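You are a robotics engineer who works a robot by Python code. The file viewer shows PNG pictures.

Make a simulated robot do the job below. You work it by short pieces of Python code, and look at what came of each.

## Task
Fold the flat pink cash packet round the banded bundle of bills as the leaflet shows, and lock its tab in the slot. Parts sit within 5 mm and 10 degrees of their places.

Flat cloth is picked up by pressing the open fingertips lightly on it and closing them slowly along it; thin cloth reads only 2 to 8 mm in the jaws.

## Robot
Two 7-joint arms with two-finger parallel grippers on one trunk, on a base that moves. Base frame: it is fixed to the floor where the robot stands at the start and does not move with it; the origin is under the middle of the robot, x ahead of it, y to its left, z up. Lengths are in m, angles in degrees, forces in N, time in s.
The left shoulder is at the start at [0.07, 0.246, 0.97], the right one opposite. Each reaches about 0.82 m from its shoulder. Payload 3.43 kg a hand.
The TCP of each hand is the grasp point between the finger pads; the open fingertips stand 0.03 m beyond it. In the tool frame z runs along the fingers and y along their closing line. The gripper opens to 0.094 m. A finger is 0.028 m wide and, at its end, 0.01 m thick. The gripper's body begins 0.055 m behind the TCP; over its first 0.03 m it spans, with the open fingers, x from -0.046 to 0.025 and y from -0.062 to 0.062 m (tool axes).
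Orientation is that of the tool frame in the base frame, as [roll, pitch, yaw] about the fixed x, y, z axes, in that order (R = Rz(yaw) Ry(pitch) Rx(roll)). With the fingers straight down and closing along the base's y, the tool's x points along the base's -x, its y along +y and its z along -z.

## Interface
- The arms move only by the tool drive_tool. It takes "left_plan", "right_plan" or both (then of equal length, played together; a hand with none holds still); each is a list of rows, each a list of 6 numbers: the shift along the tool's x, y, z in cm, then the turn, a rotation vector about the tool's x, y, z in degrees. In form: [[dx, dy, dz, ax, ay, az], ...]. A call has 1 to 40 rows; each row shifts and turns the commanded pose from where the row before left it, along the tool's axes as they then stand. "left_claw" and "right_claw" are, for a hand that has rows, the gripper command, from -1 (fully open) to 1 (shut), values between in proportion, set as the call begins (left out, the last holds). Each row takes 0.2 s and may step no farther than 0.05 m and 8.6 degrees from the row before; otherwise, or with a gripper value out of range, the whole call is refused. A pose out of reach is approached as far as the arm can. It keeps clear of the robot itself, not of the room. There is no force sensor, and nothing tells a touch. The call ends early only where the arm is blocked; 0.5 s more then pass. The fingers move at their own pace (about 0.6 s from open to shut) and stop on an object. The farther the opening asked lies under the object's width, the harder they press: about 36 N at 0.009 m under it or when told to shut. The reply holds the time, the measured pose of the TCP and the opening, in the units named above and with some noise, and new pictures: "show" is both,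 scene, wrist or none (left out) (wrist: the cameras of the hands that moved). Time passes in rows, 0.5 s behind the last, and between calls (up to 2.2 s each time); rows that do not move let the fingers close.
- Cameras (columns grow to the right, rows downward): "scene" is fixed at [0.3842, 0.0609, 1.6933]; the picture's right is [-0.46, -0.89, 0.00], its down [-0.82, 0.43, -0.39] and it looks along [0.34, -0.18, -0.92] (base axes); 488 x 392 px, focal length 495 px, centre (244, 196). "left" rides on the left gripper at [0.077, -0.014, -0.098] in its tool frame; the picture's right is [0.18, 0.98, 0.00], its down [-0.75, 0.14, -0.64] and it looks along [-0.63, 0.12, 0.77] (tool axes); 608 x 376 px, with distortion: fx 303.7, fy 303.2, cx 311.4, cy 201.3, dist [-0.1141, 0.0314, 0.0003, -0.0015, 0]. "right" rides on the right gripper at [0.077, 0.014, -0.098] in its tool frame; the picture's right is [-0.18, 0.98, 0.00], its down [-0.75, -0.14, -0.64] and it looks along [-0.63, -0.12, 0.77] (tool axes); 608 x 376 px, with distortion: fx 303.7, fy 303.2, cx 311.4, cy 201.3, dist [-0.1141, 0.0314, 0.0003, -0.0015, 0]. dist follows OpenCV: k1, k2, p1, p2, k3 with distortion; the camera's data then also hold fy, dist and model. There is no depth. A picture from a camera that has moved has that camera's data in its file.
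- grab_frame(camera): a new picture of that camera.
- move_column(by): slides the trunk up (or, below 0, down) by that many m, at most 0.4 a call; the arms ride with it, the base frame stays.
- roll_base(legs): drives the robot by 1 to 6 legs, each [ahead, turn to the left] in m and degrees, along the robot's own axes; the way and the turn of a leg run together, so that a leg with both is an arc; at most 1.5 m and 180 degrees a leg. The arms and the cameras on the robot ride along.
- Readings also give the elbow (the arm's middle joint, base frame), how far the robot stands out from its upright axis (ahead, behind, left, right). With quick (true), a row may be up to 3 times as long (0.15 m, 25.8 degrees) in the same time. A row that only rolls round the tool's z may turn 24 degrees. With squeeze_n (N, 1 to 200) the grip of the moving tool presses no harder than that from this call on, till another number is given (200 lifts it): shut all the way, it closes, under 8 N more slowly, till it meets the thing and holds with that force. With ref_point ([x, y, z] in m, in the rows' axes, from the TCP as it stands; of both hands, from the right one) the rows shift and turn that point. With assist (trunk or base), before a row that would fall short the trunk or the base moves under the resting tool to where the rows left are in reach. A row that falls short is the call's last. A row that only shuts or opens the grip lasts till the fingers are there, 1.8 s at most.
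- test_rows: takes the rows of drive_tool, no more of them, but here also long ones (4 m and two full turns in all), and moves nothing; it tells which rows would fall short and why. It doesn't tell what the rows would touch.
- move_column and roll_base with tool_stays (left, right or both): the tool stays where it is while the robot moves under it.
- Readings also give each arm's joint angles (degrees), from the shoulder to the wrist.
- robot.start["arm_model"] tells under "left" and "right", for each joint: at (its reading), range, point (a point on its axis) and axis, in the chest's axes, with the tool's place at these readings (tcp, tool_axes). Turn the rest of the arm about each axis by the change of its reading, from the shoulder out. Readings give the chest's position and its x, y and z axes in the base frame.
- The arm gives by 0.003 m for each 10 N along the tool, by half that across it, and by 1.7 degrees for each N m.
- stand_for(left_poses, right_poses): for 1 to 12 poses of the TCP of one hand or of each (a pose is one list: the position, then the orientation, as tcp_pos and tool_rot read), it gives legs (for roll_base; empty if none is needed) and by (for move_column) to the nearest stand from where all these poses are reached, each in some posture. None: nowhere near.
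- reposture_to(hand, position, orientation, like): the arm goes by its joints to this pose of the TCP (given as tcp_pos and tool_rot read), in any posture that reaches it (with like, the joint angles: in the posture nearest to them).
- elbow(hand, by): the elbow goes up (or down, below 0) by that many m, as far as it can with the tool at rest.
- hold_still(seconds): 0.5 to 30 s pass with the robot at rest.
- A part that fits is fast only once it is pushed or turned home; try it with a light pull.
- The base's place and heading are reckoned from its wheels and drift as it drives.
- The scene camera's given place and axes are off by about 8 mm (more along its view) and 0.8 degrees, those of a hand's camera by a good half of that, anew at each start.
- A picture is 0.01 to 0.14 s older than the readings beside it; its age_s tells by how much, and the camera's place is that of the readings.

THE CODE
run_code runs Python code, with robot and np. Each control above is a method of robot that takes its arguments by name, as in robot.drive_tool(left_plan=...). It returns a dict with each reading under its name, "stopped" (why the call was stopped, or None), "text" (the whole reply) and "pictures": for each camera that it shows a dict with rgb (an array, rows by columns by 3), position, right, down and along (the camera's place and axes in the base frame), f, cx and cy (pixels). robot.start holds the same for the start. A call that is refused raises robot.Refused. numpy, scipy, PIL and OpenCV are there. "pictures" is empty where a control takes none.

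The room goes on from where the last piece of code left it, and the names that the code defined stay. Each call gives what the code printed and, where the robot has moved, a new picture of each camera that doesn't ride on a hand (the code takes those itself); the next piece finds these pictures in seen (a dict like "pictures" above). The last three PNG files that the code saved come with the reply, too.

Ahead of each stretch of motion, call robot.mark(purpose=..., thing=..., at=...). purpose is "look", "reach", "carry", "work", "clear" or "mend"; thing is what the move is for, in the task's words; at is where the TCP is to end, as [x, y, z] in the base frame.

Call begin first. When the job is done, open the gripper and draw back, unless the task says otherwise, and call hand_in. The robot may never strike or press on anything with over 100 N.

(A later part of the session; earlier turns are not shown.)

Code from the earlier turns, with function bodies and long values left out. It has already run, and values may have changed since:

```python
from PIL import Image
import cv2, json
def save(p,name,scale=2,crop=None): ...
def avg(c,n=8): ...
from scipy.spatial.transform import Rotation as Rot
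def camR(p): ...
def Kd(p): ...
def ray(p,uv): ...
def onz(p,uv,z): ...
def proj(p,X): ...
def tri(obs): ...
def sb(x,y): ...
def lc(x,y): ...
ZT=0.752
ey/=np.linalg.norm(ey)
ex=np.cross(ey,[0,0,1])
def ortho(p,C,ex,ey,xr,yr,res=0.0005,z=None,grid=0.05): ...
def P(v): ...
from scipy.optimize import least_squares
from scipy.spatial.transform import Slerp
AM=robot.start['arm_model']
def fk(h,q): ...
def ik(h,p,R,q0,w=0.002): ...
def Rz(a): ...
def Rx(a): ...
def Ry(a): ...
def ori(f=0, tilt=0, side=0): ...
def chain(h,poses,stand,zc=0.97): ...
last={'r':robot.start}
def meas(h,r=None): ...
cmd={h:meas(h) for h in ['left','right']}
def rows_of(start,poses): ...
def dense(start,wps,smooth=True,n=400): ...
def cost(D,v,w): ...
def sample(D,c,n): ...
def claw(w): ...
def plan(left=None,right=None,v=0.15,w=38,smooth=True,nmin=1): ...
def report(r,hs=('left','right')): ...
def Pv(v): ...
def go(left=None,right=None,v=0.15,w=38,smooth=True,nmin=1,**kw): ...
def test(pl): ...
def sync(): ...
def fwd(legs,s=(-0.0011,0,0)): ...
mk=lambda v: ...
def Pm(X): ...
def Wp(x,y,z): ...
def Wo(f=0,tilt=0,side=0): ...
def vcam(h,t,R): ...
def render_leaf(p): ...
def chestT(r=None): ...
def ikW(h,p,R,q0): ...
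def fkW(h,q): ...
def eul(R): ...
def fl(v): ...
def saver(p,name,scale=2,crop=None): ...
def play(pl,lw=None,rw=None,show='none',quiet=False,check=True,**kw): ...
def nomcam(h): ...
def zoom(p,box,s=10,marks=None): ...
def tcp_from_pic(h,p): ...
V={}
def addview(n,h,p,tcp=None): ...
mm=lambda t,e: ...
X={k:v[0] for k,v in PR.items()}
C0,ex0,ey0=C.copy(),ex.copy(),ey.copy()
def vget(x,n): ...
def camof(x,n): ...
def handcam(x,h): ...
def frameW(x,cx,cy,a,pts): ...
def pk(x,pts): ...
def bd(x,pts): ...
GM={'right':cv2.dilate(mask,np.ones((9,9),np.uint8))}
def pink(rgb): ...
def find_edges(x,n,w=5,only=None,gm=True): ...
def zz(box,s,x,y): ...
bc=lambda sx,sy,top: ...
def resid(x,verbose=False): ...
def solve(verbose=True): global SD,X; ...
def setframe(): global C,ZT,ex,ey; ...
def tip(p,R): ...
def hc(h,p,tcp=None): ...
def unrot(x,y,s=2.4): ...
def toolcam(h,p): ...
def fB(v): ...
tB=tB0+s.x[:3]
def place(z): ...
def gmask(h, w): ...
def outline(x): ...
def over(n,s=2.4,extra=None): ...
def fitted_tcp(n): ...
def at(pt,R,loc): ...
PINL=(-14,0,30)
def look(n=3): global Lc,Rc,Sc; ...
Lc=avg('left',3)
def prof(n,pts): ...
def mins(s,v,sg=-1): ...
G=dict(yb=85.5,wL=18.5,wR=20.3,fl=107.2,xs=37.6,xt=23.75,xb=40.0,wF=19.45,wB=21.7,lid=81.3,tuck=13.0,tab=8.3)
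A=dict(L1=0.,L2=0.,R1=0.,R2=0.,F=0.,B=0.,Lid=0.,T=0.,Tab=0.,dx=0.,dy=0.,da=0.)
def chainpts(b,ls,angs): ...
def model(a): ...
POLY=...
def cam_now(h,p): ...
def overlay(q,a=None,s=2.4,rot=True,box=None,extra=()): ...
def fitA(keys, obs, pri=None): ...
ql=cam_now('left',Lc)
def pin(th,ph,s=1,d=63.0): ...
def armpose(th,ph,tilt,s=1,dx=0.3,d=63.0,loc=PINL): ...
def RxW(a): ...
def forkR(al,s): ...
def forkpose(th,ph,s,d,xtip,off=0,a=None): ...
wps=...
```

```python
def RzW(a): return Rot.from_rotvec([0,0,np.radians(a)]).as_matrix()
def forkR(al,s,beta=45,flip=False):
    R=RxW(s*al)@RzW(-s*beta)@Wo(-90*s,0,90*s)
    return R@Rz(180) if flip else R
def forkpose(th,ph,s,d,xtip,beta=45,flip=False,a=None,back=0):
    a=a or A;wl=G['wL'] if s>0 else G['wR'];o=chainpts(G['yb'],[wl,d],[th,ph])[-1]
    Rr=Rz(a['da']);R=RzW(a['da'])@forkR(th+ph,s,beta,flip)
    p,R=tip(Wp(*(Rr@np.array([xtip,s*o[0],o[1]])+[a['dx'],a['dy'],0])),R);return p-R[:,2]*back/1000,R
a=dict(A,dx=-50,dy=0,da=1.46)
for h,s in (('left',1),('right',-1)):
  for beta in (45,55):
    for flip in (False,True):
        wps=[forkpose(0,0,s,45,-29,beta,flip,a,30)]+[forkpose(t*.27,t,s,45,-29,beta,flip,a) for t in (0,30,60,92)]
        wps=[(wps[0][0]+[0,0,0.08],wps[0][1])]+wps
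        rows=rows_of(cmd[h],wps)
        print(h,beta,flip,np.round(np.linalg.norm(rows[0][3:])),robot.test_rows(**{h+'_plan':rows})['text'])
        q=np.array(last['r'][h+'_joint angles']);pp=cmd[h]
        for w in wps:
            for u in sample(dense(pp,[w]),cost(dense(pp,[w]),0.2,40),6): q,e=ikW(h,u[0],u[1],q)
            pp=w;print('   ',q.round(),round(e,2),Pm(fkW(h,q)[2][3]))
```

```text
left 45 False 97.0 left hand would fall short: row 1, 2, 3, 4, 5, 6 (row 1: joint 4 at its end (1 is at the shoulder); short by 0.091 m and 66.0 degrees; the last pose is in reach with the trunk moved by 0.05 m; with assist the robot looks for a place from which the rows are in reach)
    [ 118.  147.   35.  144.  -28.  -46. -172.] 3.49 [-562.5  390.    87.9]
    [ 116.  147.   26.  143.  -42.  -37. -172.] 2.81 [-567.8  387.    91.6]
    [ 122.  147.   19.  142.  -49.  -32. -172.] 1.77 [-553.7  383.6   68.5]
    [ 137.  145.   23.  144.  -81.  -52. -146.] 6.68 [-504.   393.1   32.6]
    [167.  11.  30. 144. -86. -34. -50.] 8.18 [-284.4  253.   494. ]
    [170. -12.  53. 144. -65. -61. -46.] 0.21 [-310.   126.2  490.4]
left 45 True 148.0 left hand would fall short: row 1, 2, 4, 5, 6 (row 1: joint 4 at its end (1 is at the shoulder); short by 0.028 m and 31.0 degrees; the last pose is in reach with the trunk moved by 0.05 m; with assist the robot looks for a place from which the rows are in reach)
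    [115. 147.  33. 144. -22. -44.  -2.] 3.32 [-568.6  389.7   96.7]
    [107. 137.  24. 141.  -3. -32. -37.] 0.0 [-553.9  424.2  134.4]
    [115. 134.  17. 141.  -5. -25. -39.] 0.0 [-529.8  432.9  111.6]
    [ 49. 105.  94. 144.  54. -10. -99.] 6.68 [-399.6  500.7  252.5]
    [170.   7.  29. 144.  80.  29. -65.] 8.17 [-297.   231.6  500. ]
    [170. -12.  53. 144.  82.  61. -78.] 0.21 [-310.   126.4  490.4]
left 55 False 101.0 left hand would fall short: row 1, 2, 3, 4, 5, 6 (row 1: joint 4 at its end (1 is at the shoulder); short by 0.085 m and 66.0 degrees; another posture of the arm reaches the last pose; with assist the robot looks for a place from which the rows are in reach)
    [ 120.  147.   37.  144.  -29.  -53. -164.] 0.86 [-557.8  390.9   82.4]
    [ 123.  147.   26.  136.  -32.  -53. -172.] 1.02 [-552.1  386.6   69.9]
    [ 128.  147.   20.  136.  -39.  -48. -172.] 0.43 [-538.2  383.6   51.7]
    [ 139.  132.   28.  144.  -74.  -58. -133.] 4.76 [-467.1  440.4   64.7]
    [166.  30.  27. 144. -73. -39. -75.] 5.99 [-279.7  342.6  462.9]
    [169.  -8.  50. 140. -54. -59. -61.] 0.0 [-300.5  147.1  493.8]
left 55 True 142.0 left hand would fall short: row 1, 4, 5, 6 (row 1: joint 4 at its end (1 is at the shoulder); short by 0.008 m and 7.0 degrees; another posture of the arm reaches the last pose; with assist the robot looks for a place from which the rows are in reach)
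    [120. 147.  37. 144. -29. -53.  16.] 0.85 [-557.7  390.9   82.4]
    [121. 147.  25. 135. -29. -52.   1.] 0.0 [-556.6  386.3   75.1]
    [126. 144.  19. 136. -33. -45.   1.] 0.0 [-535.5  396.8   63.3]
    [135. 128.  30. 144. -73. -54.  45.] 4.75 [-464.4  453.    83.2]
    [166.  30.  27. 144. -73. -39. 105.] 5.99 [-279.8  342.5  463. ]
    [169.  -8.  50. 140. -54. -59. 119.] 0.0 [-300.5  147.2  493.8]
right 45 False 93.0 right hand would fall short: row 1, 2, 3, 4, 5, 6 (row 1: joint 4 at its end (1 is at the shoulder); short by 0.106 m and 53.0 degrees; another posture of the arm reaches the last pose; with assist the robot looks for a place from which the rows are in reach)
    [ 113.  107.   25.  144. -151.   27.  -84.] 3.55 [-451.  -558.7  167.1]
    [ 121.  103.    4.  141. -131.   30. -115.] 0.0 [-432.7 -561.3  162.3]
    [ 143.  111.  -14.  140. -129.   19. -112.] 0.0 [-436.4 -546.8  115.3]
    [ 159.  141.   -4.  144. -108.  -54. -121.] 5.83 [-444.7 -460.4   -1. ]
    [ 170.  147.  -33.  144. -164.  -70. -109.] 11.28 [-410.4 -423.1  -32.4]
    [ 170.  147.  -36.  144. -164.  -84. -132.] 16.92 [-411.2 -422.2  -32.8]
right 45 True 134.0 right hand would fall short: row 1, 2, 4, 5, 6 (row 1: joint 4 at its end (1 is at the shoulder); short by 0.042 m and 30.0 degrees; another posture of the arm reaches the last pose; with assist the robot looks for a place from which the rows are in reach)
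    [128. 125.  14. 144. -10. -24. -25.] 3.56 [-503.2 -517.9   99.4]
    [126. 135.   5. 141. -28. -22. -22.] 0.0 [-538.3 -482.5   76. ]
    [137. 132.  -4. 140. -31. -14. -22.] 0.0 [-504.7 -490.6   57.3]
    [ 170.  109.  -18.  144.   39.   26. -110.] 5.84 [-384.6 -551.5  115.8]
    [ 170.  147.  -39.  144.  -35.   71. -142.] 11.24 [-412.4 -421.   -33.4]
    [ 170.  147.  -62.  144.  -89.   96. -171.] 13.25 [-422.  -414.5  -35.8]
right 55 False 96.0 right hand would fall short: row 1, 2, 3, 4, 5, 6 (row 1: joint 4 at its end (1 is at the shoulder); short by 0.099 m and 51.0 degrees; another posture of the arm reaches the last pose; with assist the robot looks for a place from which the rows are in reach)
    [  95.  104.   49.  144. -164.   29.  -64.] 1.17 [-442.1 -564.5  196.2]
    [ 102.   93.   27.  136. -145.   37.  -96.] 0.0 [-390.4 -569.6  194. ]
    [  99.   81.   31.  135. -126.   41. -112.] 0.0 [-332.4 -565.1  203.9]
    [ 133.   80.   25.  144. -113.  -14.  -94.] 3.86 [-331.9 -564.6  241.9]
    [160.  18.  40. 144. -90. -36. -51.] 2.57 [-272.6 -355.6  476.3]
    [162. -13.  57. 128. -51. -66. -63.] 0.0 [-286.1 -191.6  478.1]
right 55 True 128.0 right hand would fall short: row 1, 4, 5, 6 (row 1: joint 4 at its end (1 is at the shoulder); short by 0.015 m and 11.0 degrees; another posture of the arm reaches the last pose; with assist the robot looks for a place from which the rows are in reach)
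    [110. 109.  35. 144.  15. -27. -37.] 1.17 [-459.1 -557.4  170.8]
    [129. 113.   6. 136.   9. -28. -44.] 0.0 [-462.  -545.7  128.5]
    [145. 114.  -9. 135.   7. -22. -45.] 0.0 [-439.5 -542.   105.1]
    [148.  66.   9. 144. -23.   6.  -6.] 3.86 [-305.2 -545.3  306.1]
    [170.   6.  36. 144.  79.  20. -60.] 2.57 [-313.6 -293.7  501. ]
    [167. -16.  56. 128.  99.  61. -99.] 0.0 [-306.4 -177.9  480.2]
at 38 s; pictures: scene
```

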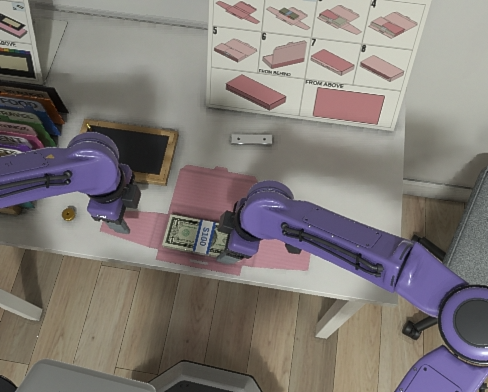

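```python
def shiftw(wps,back,up): return [(p+ex*back-np.array([0,0,up]),R) for p,R in wps]
def sim(h,wps,q=None,pp=None,n=5):
    q=np.array(last['r'][h+'_joint angles']) if q is None else q;pp=pp or cmd[h];out=[];em=0;rg=np.array(AM[h]['range']);mid=rg.mean(1)
    for w in wps:
        D=dense(pp,[w],n=20)
        for u in sample(D,cost(D,0.2,40),n): q,e=ikW(h,u[0],u[1],q);em=max(em,e)
        pp=w;out.append(q)
    return np.array(out),em
for back,up in ((0.12,0.1),(0.17,0.0),(0.17,0.1),(0.12,0.2),(0.2,0.1)):
  for beta in (0,25,45):
    for flip in (False,True):
        res=[]
        for h,s in (('left',1),('right',-1)):
            wps=[forkpose(0,0,s,45,-29,beta,flip,a,30)]+[forkpose(t*.3,t,s,45,-29,beta,flip,a) for t in (0,30,60,92)]
            first=(cmd[h][0],cmd[h][1])
            wps=shiftw([first,(wps[0][0]+[0,0,0.08],wps[0][1])]+wps,back,up)
            tx=robot.test_rows(**{h+'_plan':rows_of(cmd[h],wps)})['text']
            res.append('ok' if 'every' in tx else tx[tx.find('row'):][:75])
        print(back,up,beta,flip,res)
```

```text
0.12 0.1 0 False ['ok', 'ok']
0.12 0.1 0 True ['ok', 'ok']
0.12 0.1 25 False ["row 6, 7 (row 6: the arm would meet the robot's body; short by 0.013 m and ", "row 6, 7 (row 6: the arm would meet the robot's body; short by 0.02 m and 1"]
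0.12 0.1 25 True ['row 6, 7 (row 6: joint 5, 7 at its end (1 is at the shoulder); short by 0.0', 'ok']
0.12 0.1 45 False ["row 7 (row 7: the arm would meet the robot's body; short by 0.045 m and 39.", 'ok']
0.12 0.1 45 True ['row 6, 7 (row 6: joint 5, 7 at its end (1 is at the shoulder); short by 0.0', 'ok']
0.17 0.0 0 False ['ok', 'ok']
0.17 0.0 0 True ['ok', 'ok']
0.17 0.0 25 False ["row 6, 7 (row 6: the arm would meet the robot's body; short by 0.004 m and ", "row 6, 7 (row 6: the arm would meet the robot's body; short by 0.012 m and "]
0.17 0.0 25 True ['row 5, 6, 7 (row 5: joint 5, 7 at its end (1 is at the shoulder); short by ', 'ok']
0.17 0.0 45 False ["row 7 (row 7: the arm would meet the robot's body; short by 0.042 m and 36.", 'ok']
0.17 0.0 45 True ['ok', 'ok']
0.17 0.1 0 False ['ok', 'ok']
0.17 0.1 0 True ['ok', 'ok']
0.17 0.1 25 False ["row 6, 7 (row 6: the arm would meet the robot's body; short by 0.008 m and ", "row 6, 7 (row 6: the arm would meet the robot's body; short by 0.015 m and "]
0.17 0.1 25 True ['row 6, 7 (row 6: joint 5, 7 at its end (1 is at the shoulder); short by 0.0', 'ok']
0.17 0.1 45 False ["row 7 (row 7: the arm would meet the robot's body; short by 0.044 m and 39.", 'ok']
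0.17 0.1 45 True ['ok', 'ok']
0.12 0.2 0 False ['ok', 'ok']
0.12 0.2 0 True ['row 6, 7 (row 6: joint 5, 7 at its end (1 is at the shoulder); short by 0.0', 'row 6, 7 (row 6: joint 5, 7 at its end (1 is at the shoulder); short by 0.0']
0.12 0.2 25 False ['row 6, 7 (row 6: joint 2, 7 at its end (1 is at the shoulder); short by 0.0', "row 6, 7 (row 6: the arm would meet the robot's body; short by 0.022 m and "]
0.12 0.2 25 True ['row 6, 7 (row 6: joint 5, 7 at its end (1 is at the shoulder); short by 0.0', 'row 6, 7 (row 6: joint 5, 7 at its end (1 is at the shoulder); short by 0.0']
0.12 0.2 45 False ["row 7 (row 7: the arm would meet the robot's body; short by 0.046 m and 40.", 'ok']
0.12 0.2 45 True ['ok', 'ok']
0.2 0.1 0 False ['ok', 'ok']
0.2 0.1 0 True ['ok', 'ok']
0.2 0.1 25 False ["row 6, 7 (row 6: the arm would meet the robot's body; short by 0.006 m and ", "row 6, 7 (row 6: the arm would meet the robot's body; short by 0.013 m and "]
0.2 0.1 25 True ['row 6, 7 (row 6: joint 5, 7 at its end (1 is at the shoulder); short by 0.0', 'ok']
0.2 0.1 45 False ['row 7 (row 7: the arm would meet the other arm; short by 0.005 m and 4.0 de', 'ok']
0.2 0.1 45 True ['ok', 'ok']
at 38 s; pictures: scene
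```

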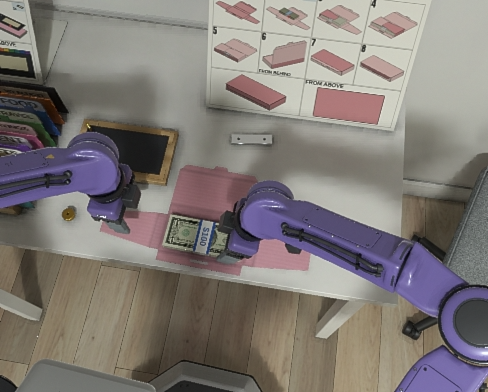

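```python
def short(tx): return 'ok' if 'every' in tx else tx[tx.find('row'):][:110]
for back,up in ((0.15,0.1),(0.17,0.0),(0.2,0.0),(0.18,0.08)):
    for flip in (False,True):
        res=[]
        for h,s in (('left',1),('right',-1)):
            f0=forkpose(0,0,s,45,-21,0,flip,a,35)
            wps=[forkpose(t,t,s,45,-21,0,flip,a) for t in np.linspace(0,84,15)]
            mid=Slerp([0,1],Rot.from_matrix([cmd[h][1],f0[1]]))
            app=[(cmd[h][0]+(f0[0]+[0,0,0.04]-cmd[h][0])*u+[0,0,0.04*np.sin(np.pi*u)],mid(u).as_matrix()) for u in np.linspace(0,1,10)]
            wps=shiftw(app+[f0]+wps,back,up)
            res.append(short(robot.test_rows(**{h+'_plan':rows_of(cmd[h],wps)})['text']))
            if (back,up)==(0.18,0.08):
                qs,e=sim(h,wps,n=2);print(h,flip,round(e,2));print(qs[[0,5,10,14,18,22,25]].round())
        print(back,up,flip,res)
```

```text
0.15 0.1 False ['ok', 'ok']
0.15 0.1 True ['ok', 'ok']
0.17 0.0 False ['ok', 'ok']
0.17 0.0 True ['ok', 'ok']
0.2 0.0 False ['ok', 'ok']
0.2 0.0 True ['ok', 'ok']
left False 0.0
[[ 114.   20.   40.   66.  -25.  -77.  -40.]
 [ 134.   33.   27.  125. -130.  -54.   45.]
 [  87.   34.   33.  117. -164. -125.   92.]
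 [ 100.   23.   26.  117. -151. -122.   64.]
 [ 108.    8.   22.  118. -134. -124.   26.]
 [ 111.  -10.   20.  114. -120. -120.  -15.]
 [ 109.  -20.   16.  108. -114. -116.  -47.]]
right False 0.0
[[  90.    7.   71.   48.  -38.  -76.  -38.]
 [ 106.   32.   55.  115. -132.  -62.   38.]
 [  83.   24.   40.  111. -164. -120.   86.]
 [  96.   14.   33.  110. -151. -117.   57.]
 [ 106.   -1.   29.  111. -134. -117.   18.]
 [ 110.  -18.   26.  105. -122. -113.  -23.]
 [ 106.  -23.   24.   99. -119. -112.  -59.]]
0.18 0.08 False ['ok', 'ok']
left True 0.0
[[ 114.   20.   40.   66.  -25.  -77.  -40.]
 [ 101.   72.   56.  115.  -18.   -4.  -38.]
 [  36.   54.   91.  117.  -82.   91.   -5.]
 [  43.   53.   91.  117.  -74.   88.  -43.]
 [  48.   48.   89.  118.  -72.   94.  -98.]
 [  52.   40.   85.  114.  -72.  100. -149.]
 [  81.   23.   50.  108.  -61.  121. -172.]]
right True 0.0
[[  90.    7.   71.   48.  -38.  -76.  -38.]
 [  69.   54.   85.  108.  -45.    7.  -26.]
 [  31.   42.   99.  111.  -81.   82.  -10.]
 [  38.   40.   98.  110.  -73.   81.  -48.]
 [  44.   35.   95.  111.  -71.   88. -103.]
 [  48.   27.   89.  105.  -71.   94. -152.]
 [  78.   12.   55.   99.  -56.  115. -172.]]
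0.18 0.08 True ['ok', 'ok']
at 38 s; pictures: scene
```

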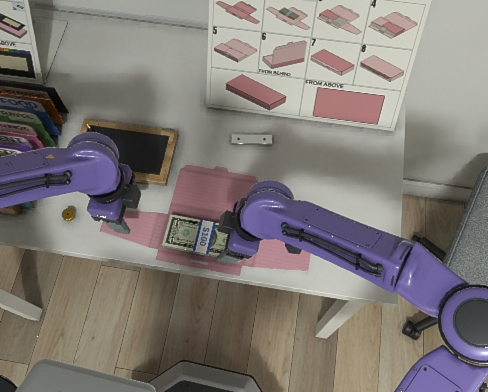

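```python
robot.mark(purpose='reach',thing='left flap of the cash packet',at=fl(cmd['left'][0]))
r=robot.roll_base(legs=[[-0.17,0]],tool_stays='both');last['r']=r
print(r['text']);report(r)
look()
```

```text
time: 41.8
left_tcp_pos: [0.7891, 0.116, 0.8378]
left_tool_rot: [179.8, 2.0, 51.8]
left_width: 0.0498
left_joint angles: [123.7, 20.1, 39.7, 68.7, -18.8, -85.3, -36.8]
left_elbow: [0.6461, 0.4152, 1.107]
right_tcp_pos: [0.66, -0.0437, 0.7865]
right_tool_rot: [179.8, 20.1, -128.9]
right_width: 0.0651
right_joint angles: [100.5, 11.8, 69.1, 57.0, -31.4, -80.6, -31.3]
right_elbow: [0.2889, -0.0737, 1.012]
trunk travel left (down, up): [-0.549, 0.291]
robot x, y, heading: [0.1968, 0.3665, -40.3]
stands out: [0.681, 0.272, 0.406, 0.356]
chest position: [0.1953, 0.3663, 0.9695]
chest axes: [[0.7635, -0.6458, 0.0006], [0.6458, 0.7635, 0.0], [-0.0004, 0.0004, 1.0]]
t 41.8 stopped None
  left P [  2.3 147.4  87.8] err mm [ 2.  -0.1 -0.7] deg [ 0.  -0.2  0.3] w 0.0498 q [123.7, 20.1, 39.7, 68.7, -18.8, -85.3, -36.8]
  right P [  0.7 -58.   36.5] err mm [ 0.6 -0.   1.8] deg [ 0.1  0.2 -0.4] w 0.0651 q [100.5, 11.8, 69.1, 57.0, -31.4, -80.6, -31.3]
at 42 s; pictures: scene, a.png, b.png, c.png
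```

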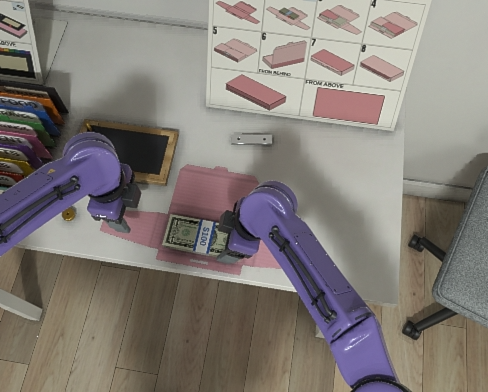

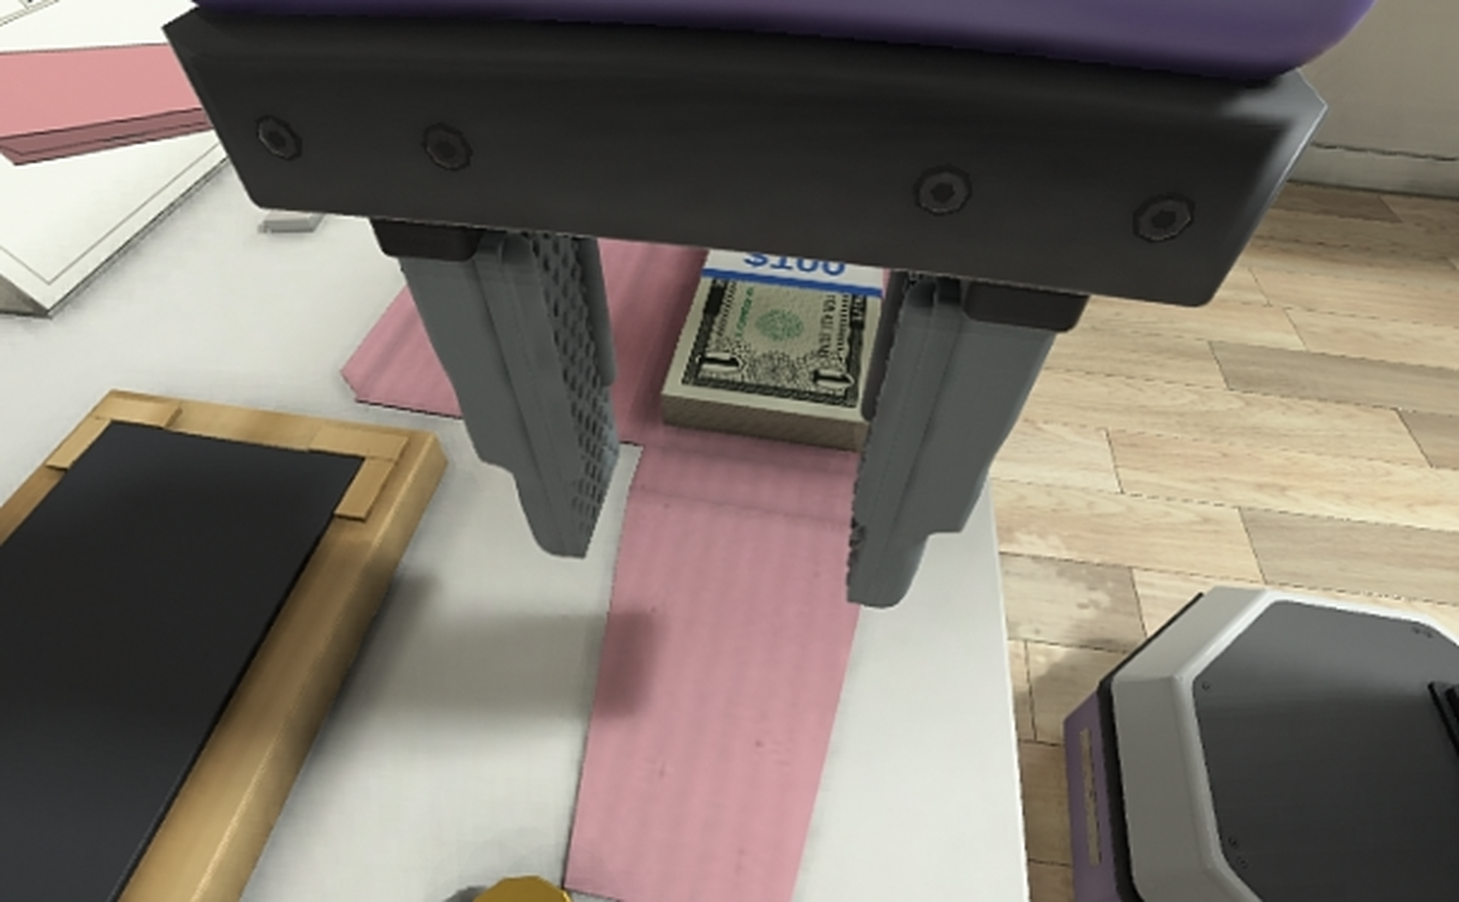

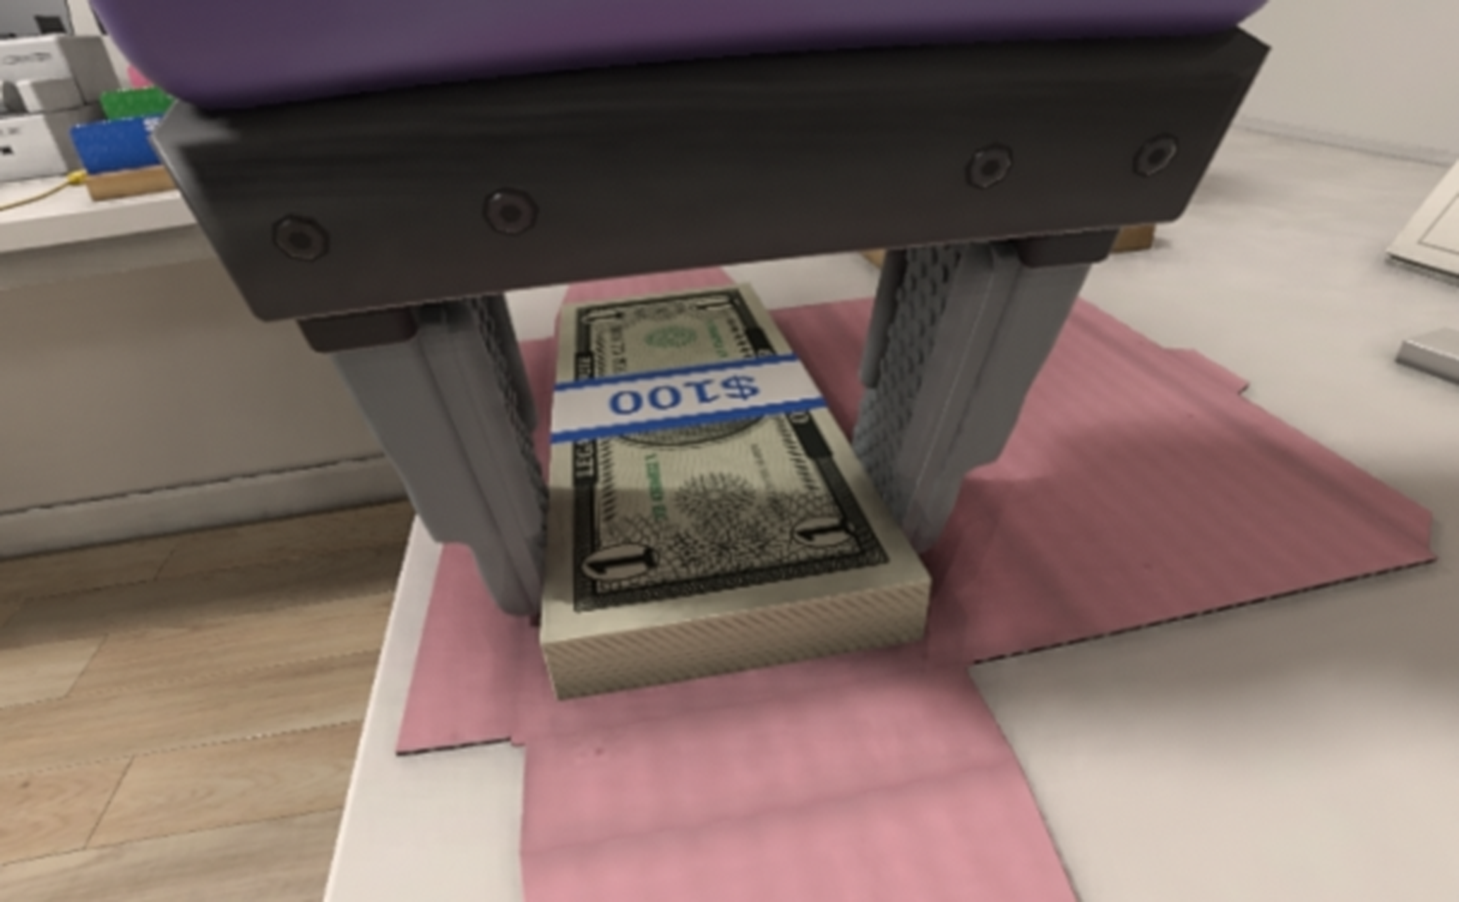

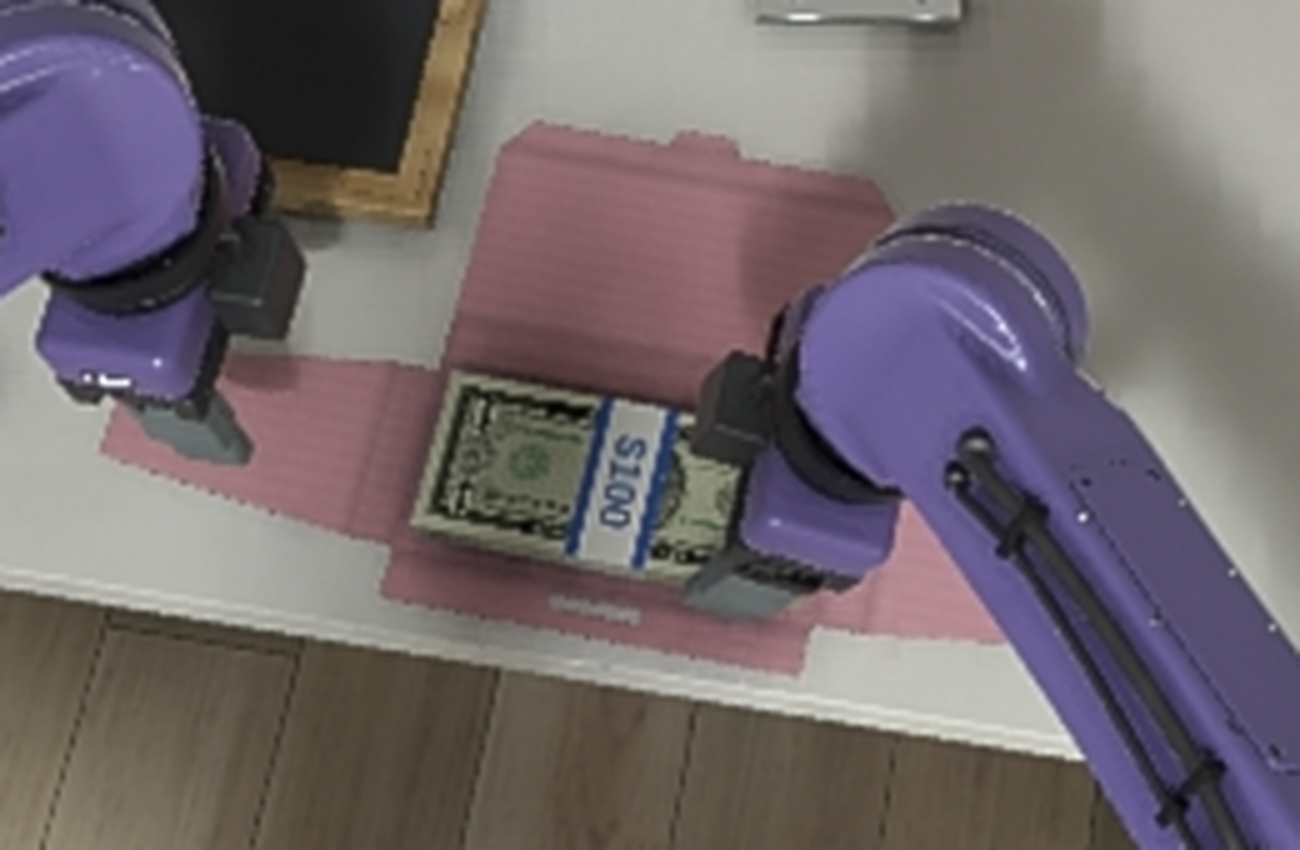

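```python
ql,qr=cam_now('left',Lc),cam_now('right',Rc)
print([Pm(onz(ql,unrot(*u),ZT))[:2] for u in [(990,490),(1010,700),(1029,895)]],[Pm(onz(qr,unrot(*u),ZT))[:2] for u in [(412,520),(368,715),(325,895)]])
A.update(L1=0,L2=0)
fitA(['dx','dy','da'],[(qr,'F3r',unrot(397,754)),(qr,'B2r',unrot(1436,559)),(qr,'R0b',unrot(972,661)),(ql,'L2b',unrot(567,888)),(ql,'L0b',unrot(642,445)),(ql,'B2l',unrot(357,402))])
Pr0=cmd['right'];A0_=dict(A)
def dragpose(dx,da,dz=0):
    c=Wp(A0_['dx'],A0_['dy'],0);Q=RzW(da)
    return (c+Q@(Pr0[0]-c)+ex*dx/1000+[0,0,dz/1000],Q@Pr0[1])
aT=dict(A,dx=-50,dy=A['dy'],da=1.46)
f0=forkpose(0,0,1,45,-21,0,False,aT,40)
sl=Slerp([0,1],Rot.from_matrix([cmd['left'][1],f0[1]]));pL=cmd['left'][0]
def lapp(u): return (pL+(f0[0]+[0,0,0.01]-pL)*np.array([u,u,u**2.5])+[0,0,0.01*np.sin(np.pi*u)],sl(u).as_matrix())
for u in np.linspace(0,1,6): p,R=lapp(u);print(Pm(p),Pm(p+R[:,2]*.03),Pm(p+R@[0.077,-0.014,-0.098]))
robot.mark(purpose='work',thing='cash packet',at=fl(dragpose(-50,1.4)[0]))
r=go(right=[dragpose(-15,0.5)],left=[lapp(u) for u in (0.1,0.2,0.3)],v=0.06,lw=0.03)
look()
```

```text
[array([-69.9,  81.1]), array([-71.5, 148.1]), array([-73.4, 192.5])] [array([-68.3, -18.1]), array([-66. , -75.5]), array([ -65.5, -106.9])]
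{'dx': (1.0, 0.2), 'dy': (-1.1, 0.2), 'da': (-0.2, 0.1)} [-0.4 -0.7 -2.9  1.   1.5 -0.9  0.5 -2.1 -1.6 -1.2  0.2 -0.7]
[  0.3 147.5  88.5] [  0.3 146.4  58.5] [-13.7 227.8 183.8]
[-28.7 147.1  93. ] [-19.4 146.3  64.5] [-72.3 226.3 179.9]
[-57.7 146.7  90.1] [-40.1 146.3  65.9] [-126.9  224.6  159.9]
[-86.7 146.3  76.3] [-62.5 146.3  58.6] [-174.9  222.9  121.9]
[-115.8  145.9   49.7] [-87.2 146.3  40.5] [-214.5  221.3   66.5]
[-144.8  145.5   10.5] [-114.8  146.3   10.5] [-244.7  220.    -3.5]
t 43.4 stopped None
  left P [-40.8 146.9  90.9] err mm [ 2.5 -0.  -1.8] deg [ 0.2 -0.3  0. ] w 0.0309 q [145.6, 24.3, 26.8, 107.1, -58.8, -43.6, -18.9]
  right P [-13.  -58.3  37. ] err mm [ 1.4 -0.3  2.3] deg [ 0.1  0.2 -0.5] w 0.0651 q [102.1, 14.2, 68.3, 62.8, -32.5, -78.4, -29.9]
at 43 s; pictures: scene, a.png, b.png, c.png
```

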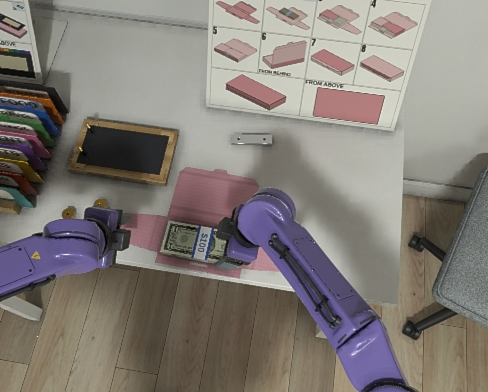

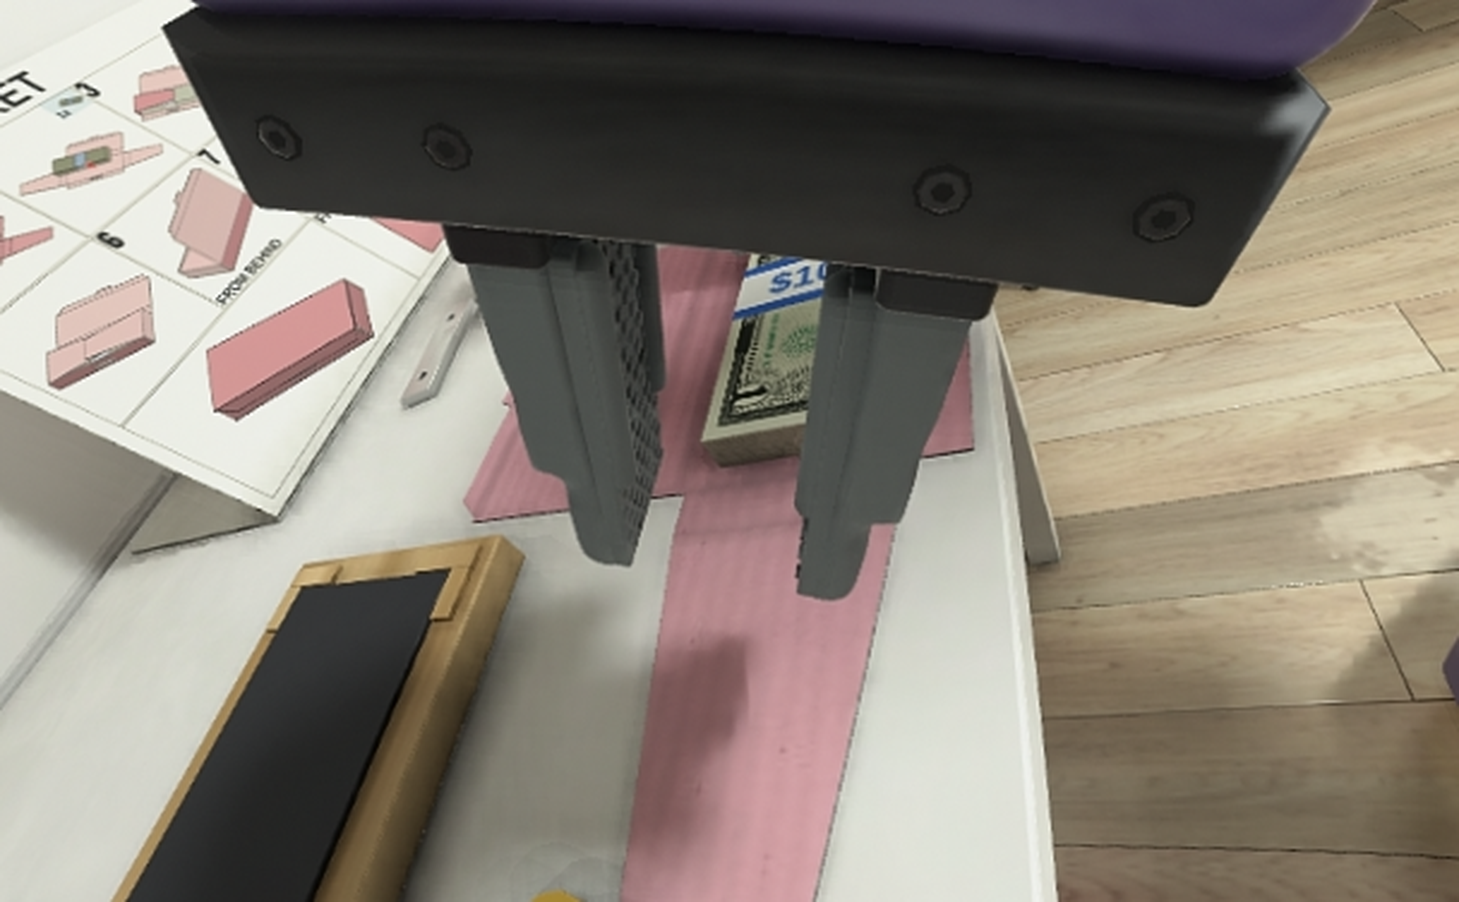

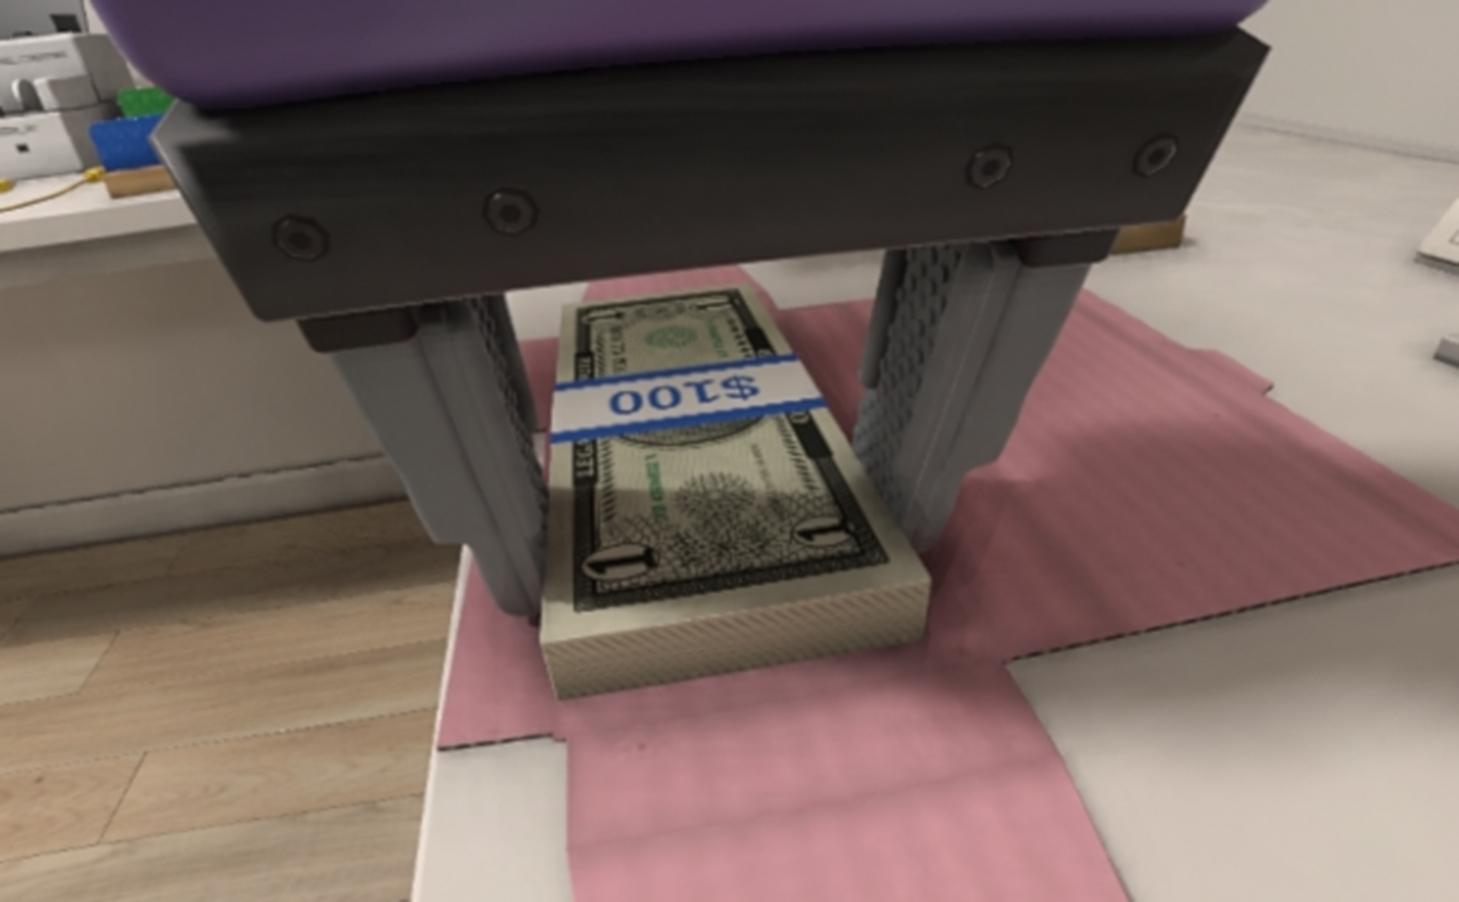

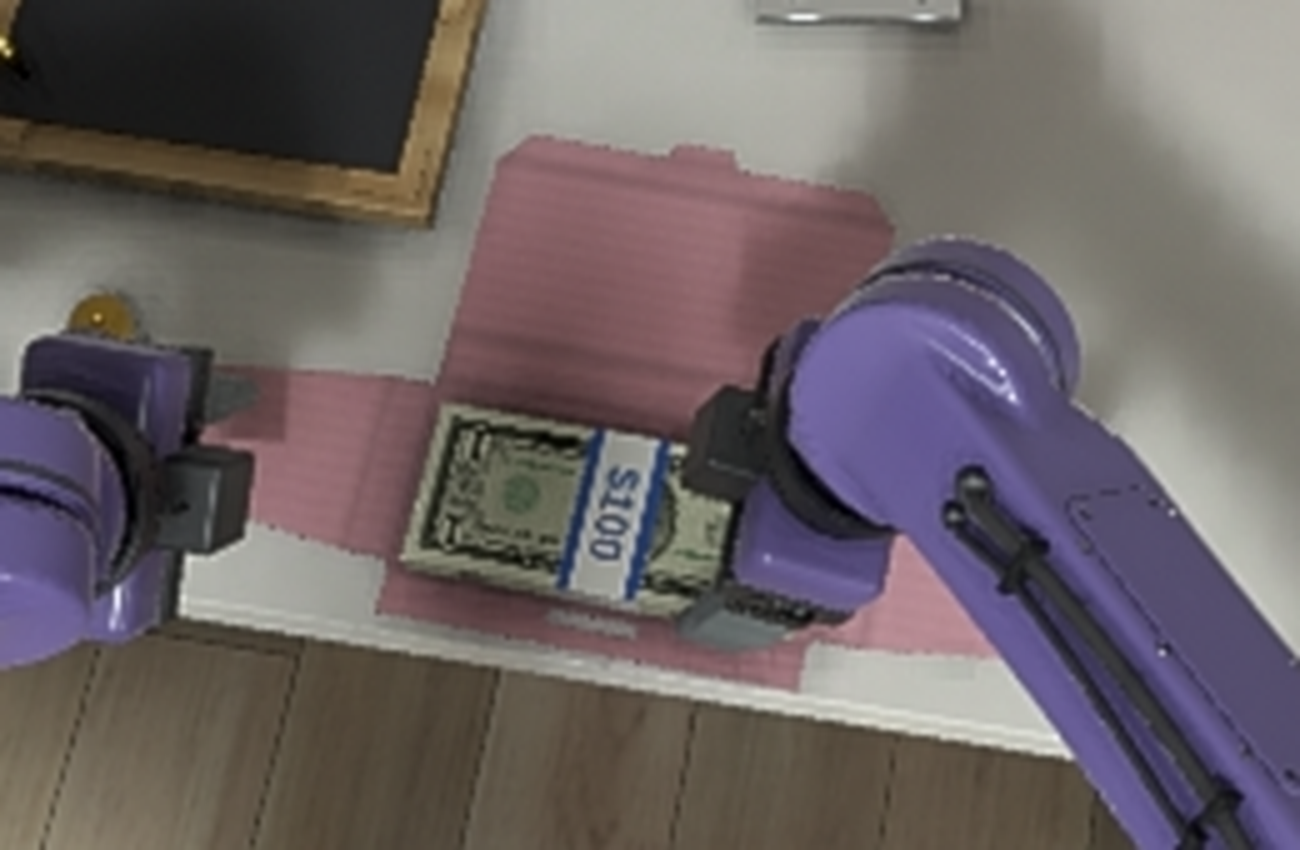

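```python
ql,qr,qs=cam_now('left',Lc),cam_now('right',Rc),cam_now('scene',Sc)
def fit_flat(cams,w=6,only=None):
    # pose of the packet from the outline of its flat parts
    global X
    obs=[]
    x=dict(X);c=Wp(A['dx'],A['dy'],0);x['px']=(c-C0)@ex0*1000;x['py']=(c-C0)@ey0*1000;x['pa']=X['pa']+A['da']
    E=outline(x)
    for h,q,wd in cams:
        V['tmp']=dict(h=h,p=q)
        if h!='scene':
            GM[h]=gmask(h,wd)
        global camof
        keep=camof;camof=lambda x_,n:q
        try: o=find_edges(x,'tmp',w if h!='scene' else 3,only)
        finally: camof=keep;V.pop('tmp')
        if len(o): obs.append((h,q,o))
    def f(v):
        r=[]
        for h,q,o in obs:
            i=o[:,0].astype(int);p=E[i,0]+(E[i,1]-E[i,0])*o[:,1:2]
            Pw=np.array([Wp(*(Rz(v[2])@np.array([a,b,0.7*z])+[v[0],v[1],0])) for (a,b),z in zip(p,o[:,2])])
            r.append(((proj(q,Pw)-o[:,3:5])*o[:,5:7]).sum(1))
        return np.concatenate(r)
    s=least_squares(f,[A['dx'],A['dy'],A['da']],loss='cauchy',f_scale=0.7)
    print([(h,len(o)) for h,q,o in obs],s.x.round(2),'med',np.median(np.abs(s.fun)).round(2));return s.x
A.update(dx=-5.5,dy=-1,da=0)
for cams in ([('scene',qs,0)],[('left',ql,0.031)],[('right',qr,0.065)]): v=fit_flat(cams)
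A.update(zip(['dx','dy','da'],map(float,fit_flat([('left',ql,0.031),('right',qr,0.065)]))))
def pw(x,y,z,a=None): a=a or A;return Wp(*(Rz(a['da'])@np.array([x,y,z])+[a['dx'],a['dy'],0]))
RL=RzW(A['da'])@Wo(-90)
robot.mark(purpose='mend',thing='cash packet',at=fl(pw(0,104,30)))
r=go(left=[tip(pw(0,104,22),RL),tip(pw(0,104,3),RL)],v=0.1,lw=0.088)
Lc=avg('left',3);ql=cam_now('left',Lc);Image.fromarray(overlay(ql)).save('a.png')
```

```text
[('scene', 169)] [-5.11 -0.73 -0.32] med 0.08
[('left', 56)] [-4.63 -1.66 -0.48] med 0.18
[('right', 87)] [-6.14 -0.99 -0.39] med 0.12
[('left', 56), ('right', 87)] [-5.51 -0.51 -0.77] med 0.32
t 45.2 stopped None
  left P [ -1.6 104.7  31.7] err mm [ 2.5  1.2 -1.3] deg [-0.  -0.1  0.4] w 0.088 q [118.5, 13.6, 39.0, 68.3, -21.9, -78.5, -34.9]
at 45 s; pictures: scene, a.png
```

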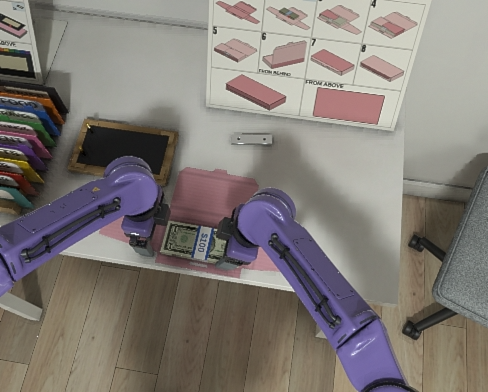

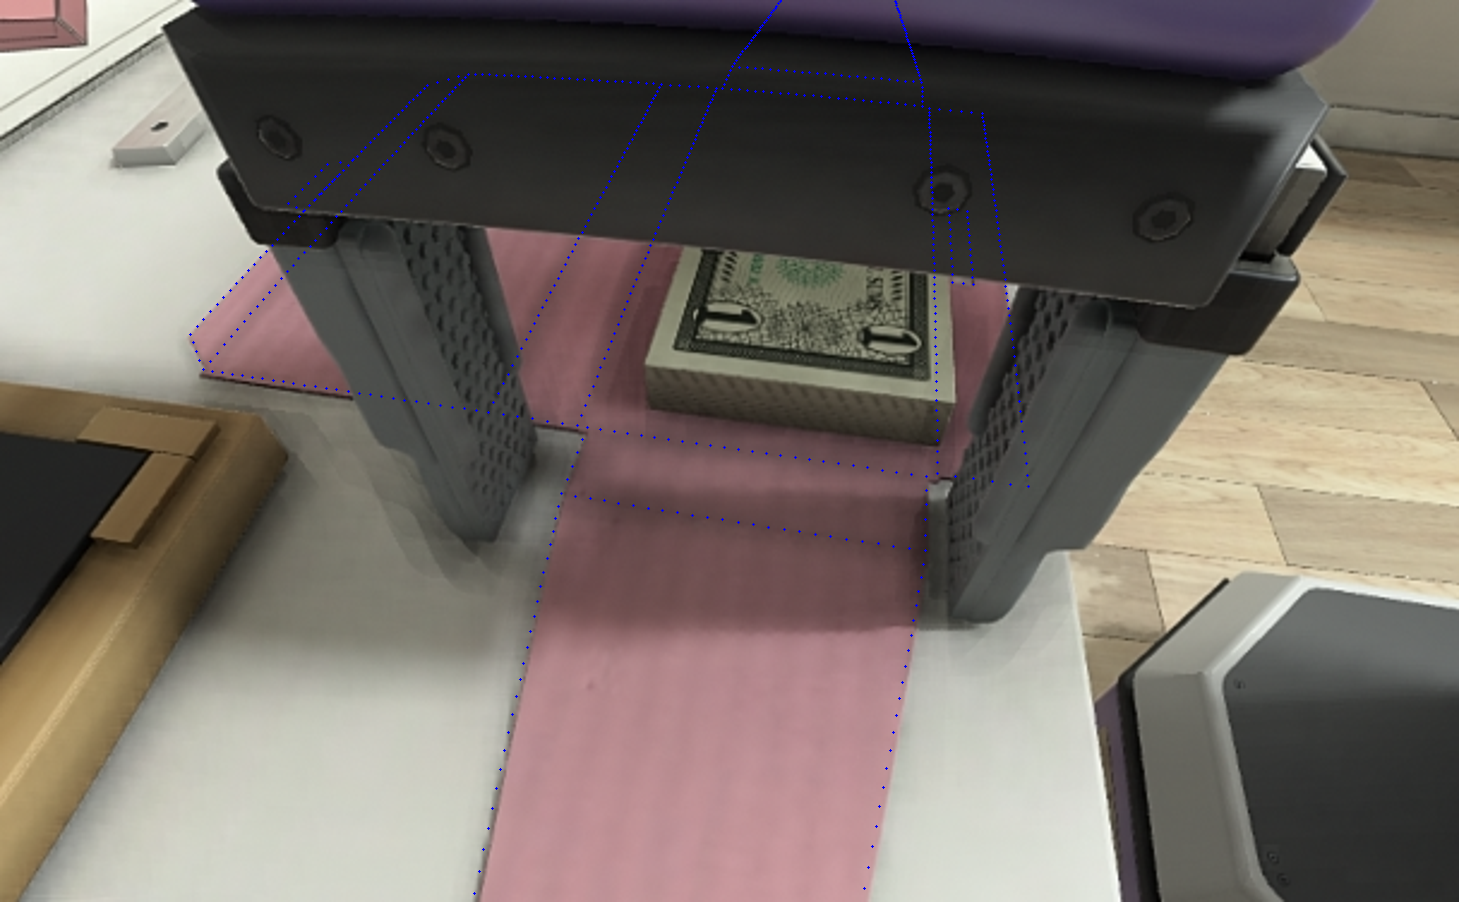

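```python
cmd['left']=(cmd['left'][0]+ex*0.0024+ey*0.0005+[0,0,-0.0013],RzW(0.3)@cmd['left'][1])
A.update(dx=-5.2,dy=-0.8,da=-0.4)
RL=RzW(A['da'])@Wo(-90)
def place(z,a=None):
    a=a or A;R=RzW(a['da'])@Wo(90,20);return (pw(0,0,z,a)-R@tB,R)
r=go(left=[tip(pw(-0.3,104,-1.0),RL)],right=[place(4)],v=0.03)
r=go(left=[cmd['left']],lw=0.066,squeeze_n=8)
if 0.073<r['left_width']<0.077:
    aT=dict(A,dx=-50.0,dy=-0.8,da=1.46)
    robot.mark(purpose='work',thing='cash packet',at=fl(pw(0,104,30,aT)))
    r=go(left=[tip(pw(-0.3,104,-1.0,aT),RzW(aT['da'])@Wo(-90))],right=[place(4,aT)],v=0.04)
    A.update(aT)
look()
ql,qr,qs=cam_now('left',Lc),cam_now('right',Rc),cam_now('scene',Sc)
for cams in ([('scene',qs,0)],[('left',ql,0.075)],[('right',qr,0.065)]): v=fit_flat(cams)
```

```text
t 46.0 stopped None
  left P [ -3.2 102.5  30.5] err mm [ 1.6 -0.7  1.5] deg [-0.  -0.1  0. ] w 0.0879 q [118.6, 13.7, 38.8, 68.9, -22.2, -78.0, -34.8]
  right P [ -3.7 -58.6  43.8] err mm [1.9 0.  2.1] deg [-0.1  0.4  0.1] w 0.0651 q [102.0, 12.7, 68.5, 59.4, -31.1, -80.2, -30.2]
t 47.4 stopped None
  left P [ -4.4 102.1  31.1] err mm [ 0.4 -1.1  2.1] deg [ 0.1 -0.   0. ] w 0.0751 q [118.7, 13.6, 38.8, 69.0, -22.1, -78.1, -34.7]
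t 49.6 stopped None
  left P [-53.3 102.6  28.5] err mm [-0.4 -0.6 -0.5] deg [ 0.1 -0.5  0. ] w 0.0751 q [126.3, 17.7, 36.8, 85.6, -27.0, -70.6, -28.3]
  right P [-47.9 -59.3  45.3] err mm [ 0.6 -0.7  3.6] deg [-0.1  0.5 -0.2] w 0.0651 q [106.1, 19.0, 66.5, 74.6, -33.7, -74.8, -26.9]
[('scene', 155)] [-49.92  -0.9    1.55] med 0.15
[('left', 44)] [-50.46  -1.36   1.54] med 0.44
[('right', 86)] [-50.44  -1.17   1.57] med 0.53
at 50 s; pictures: scene, a.png, b.png, c.png
```

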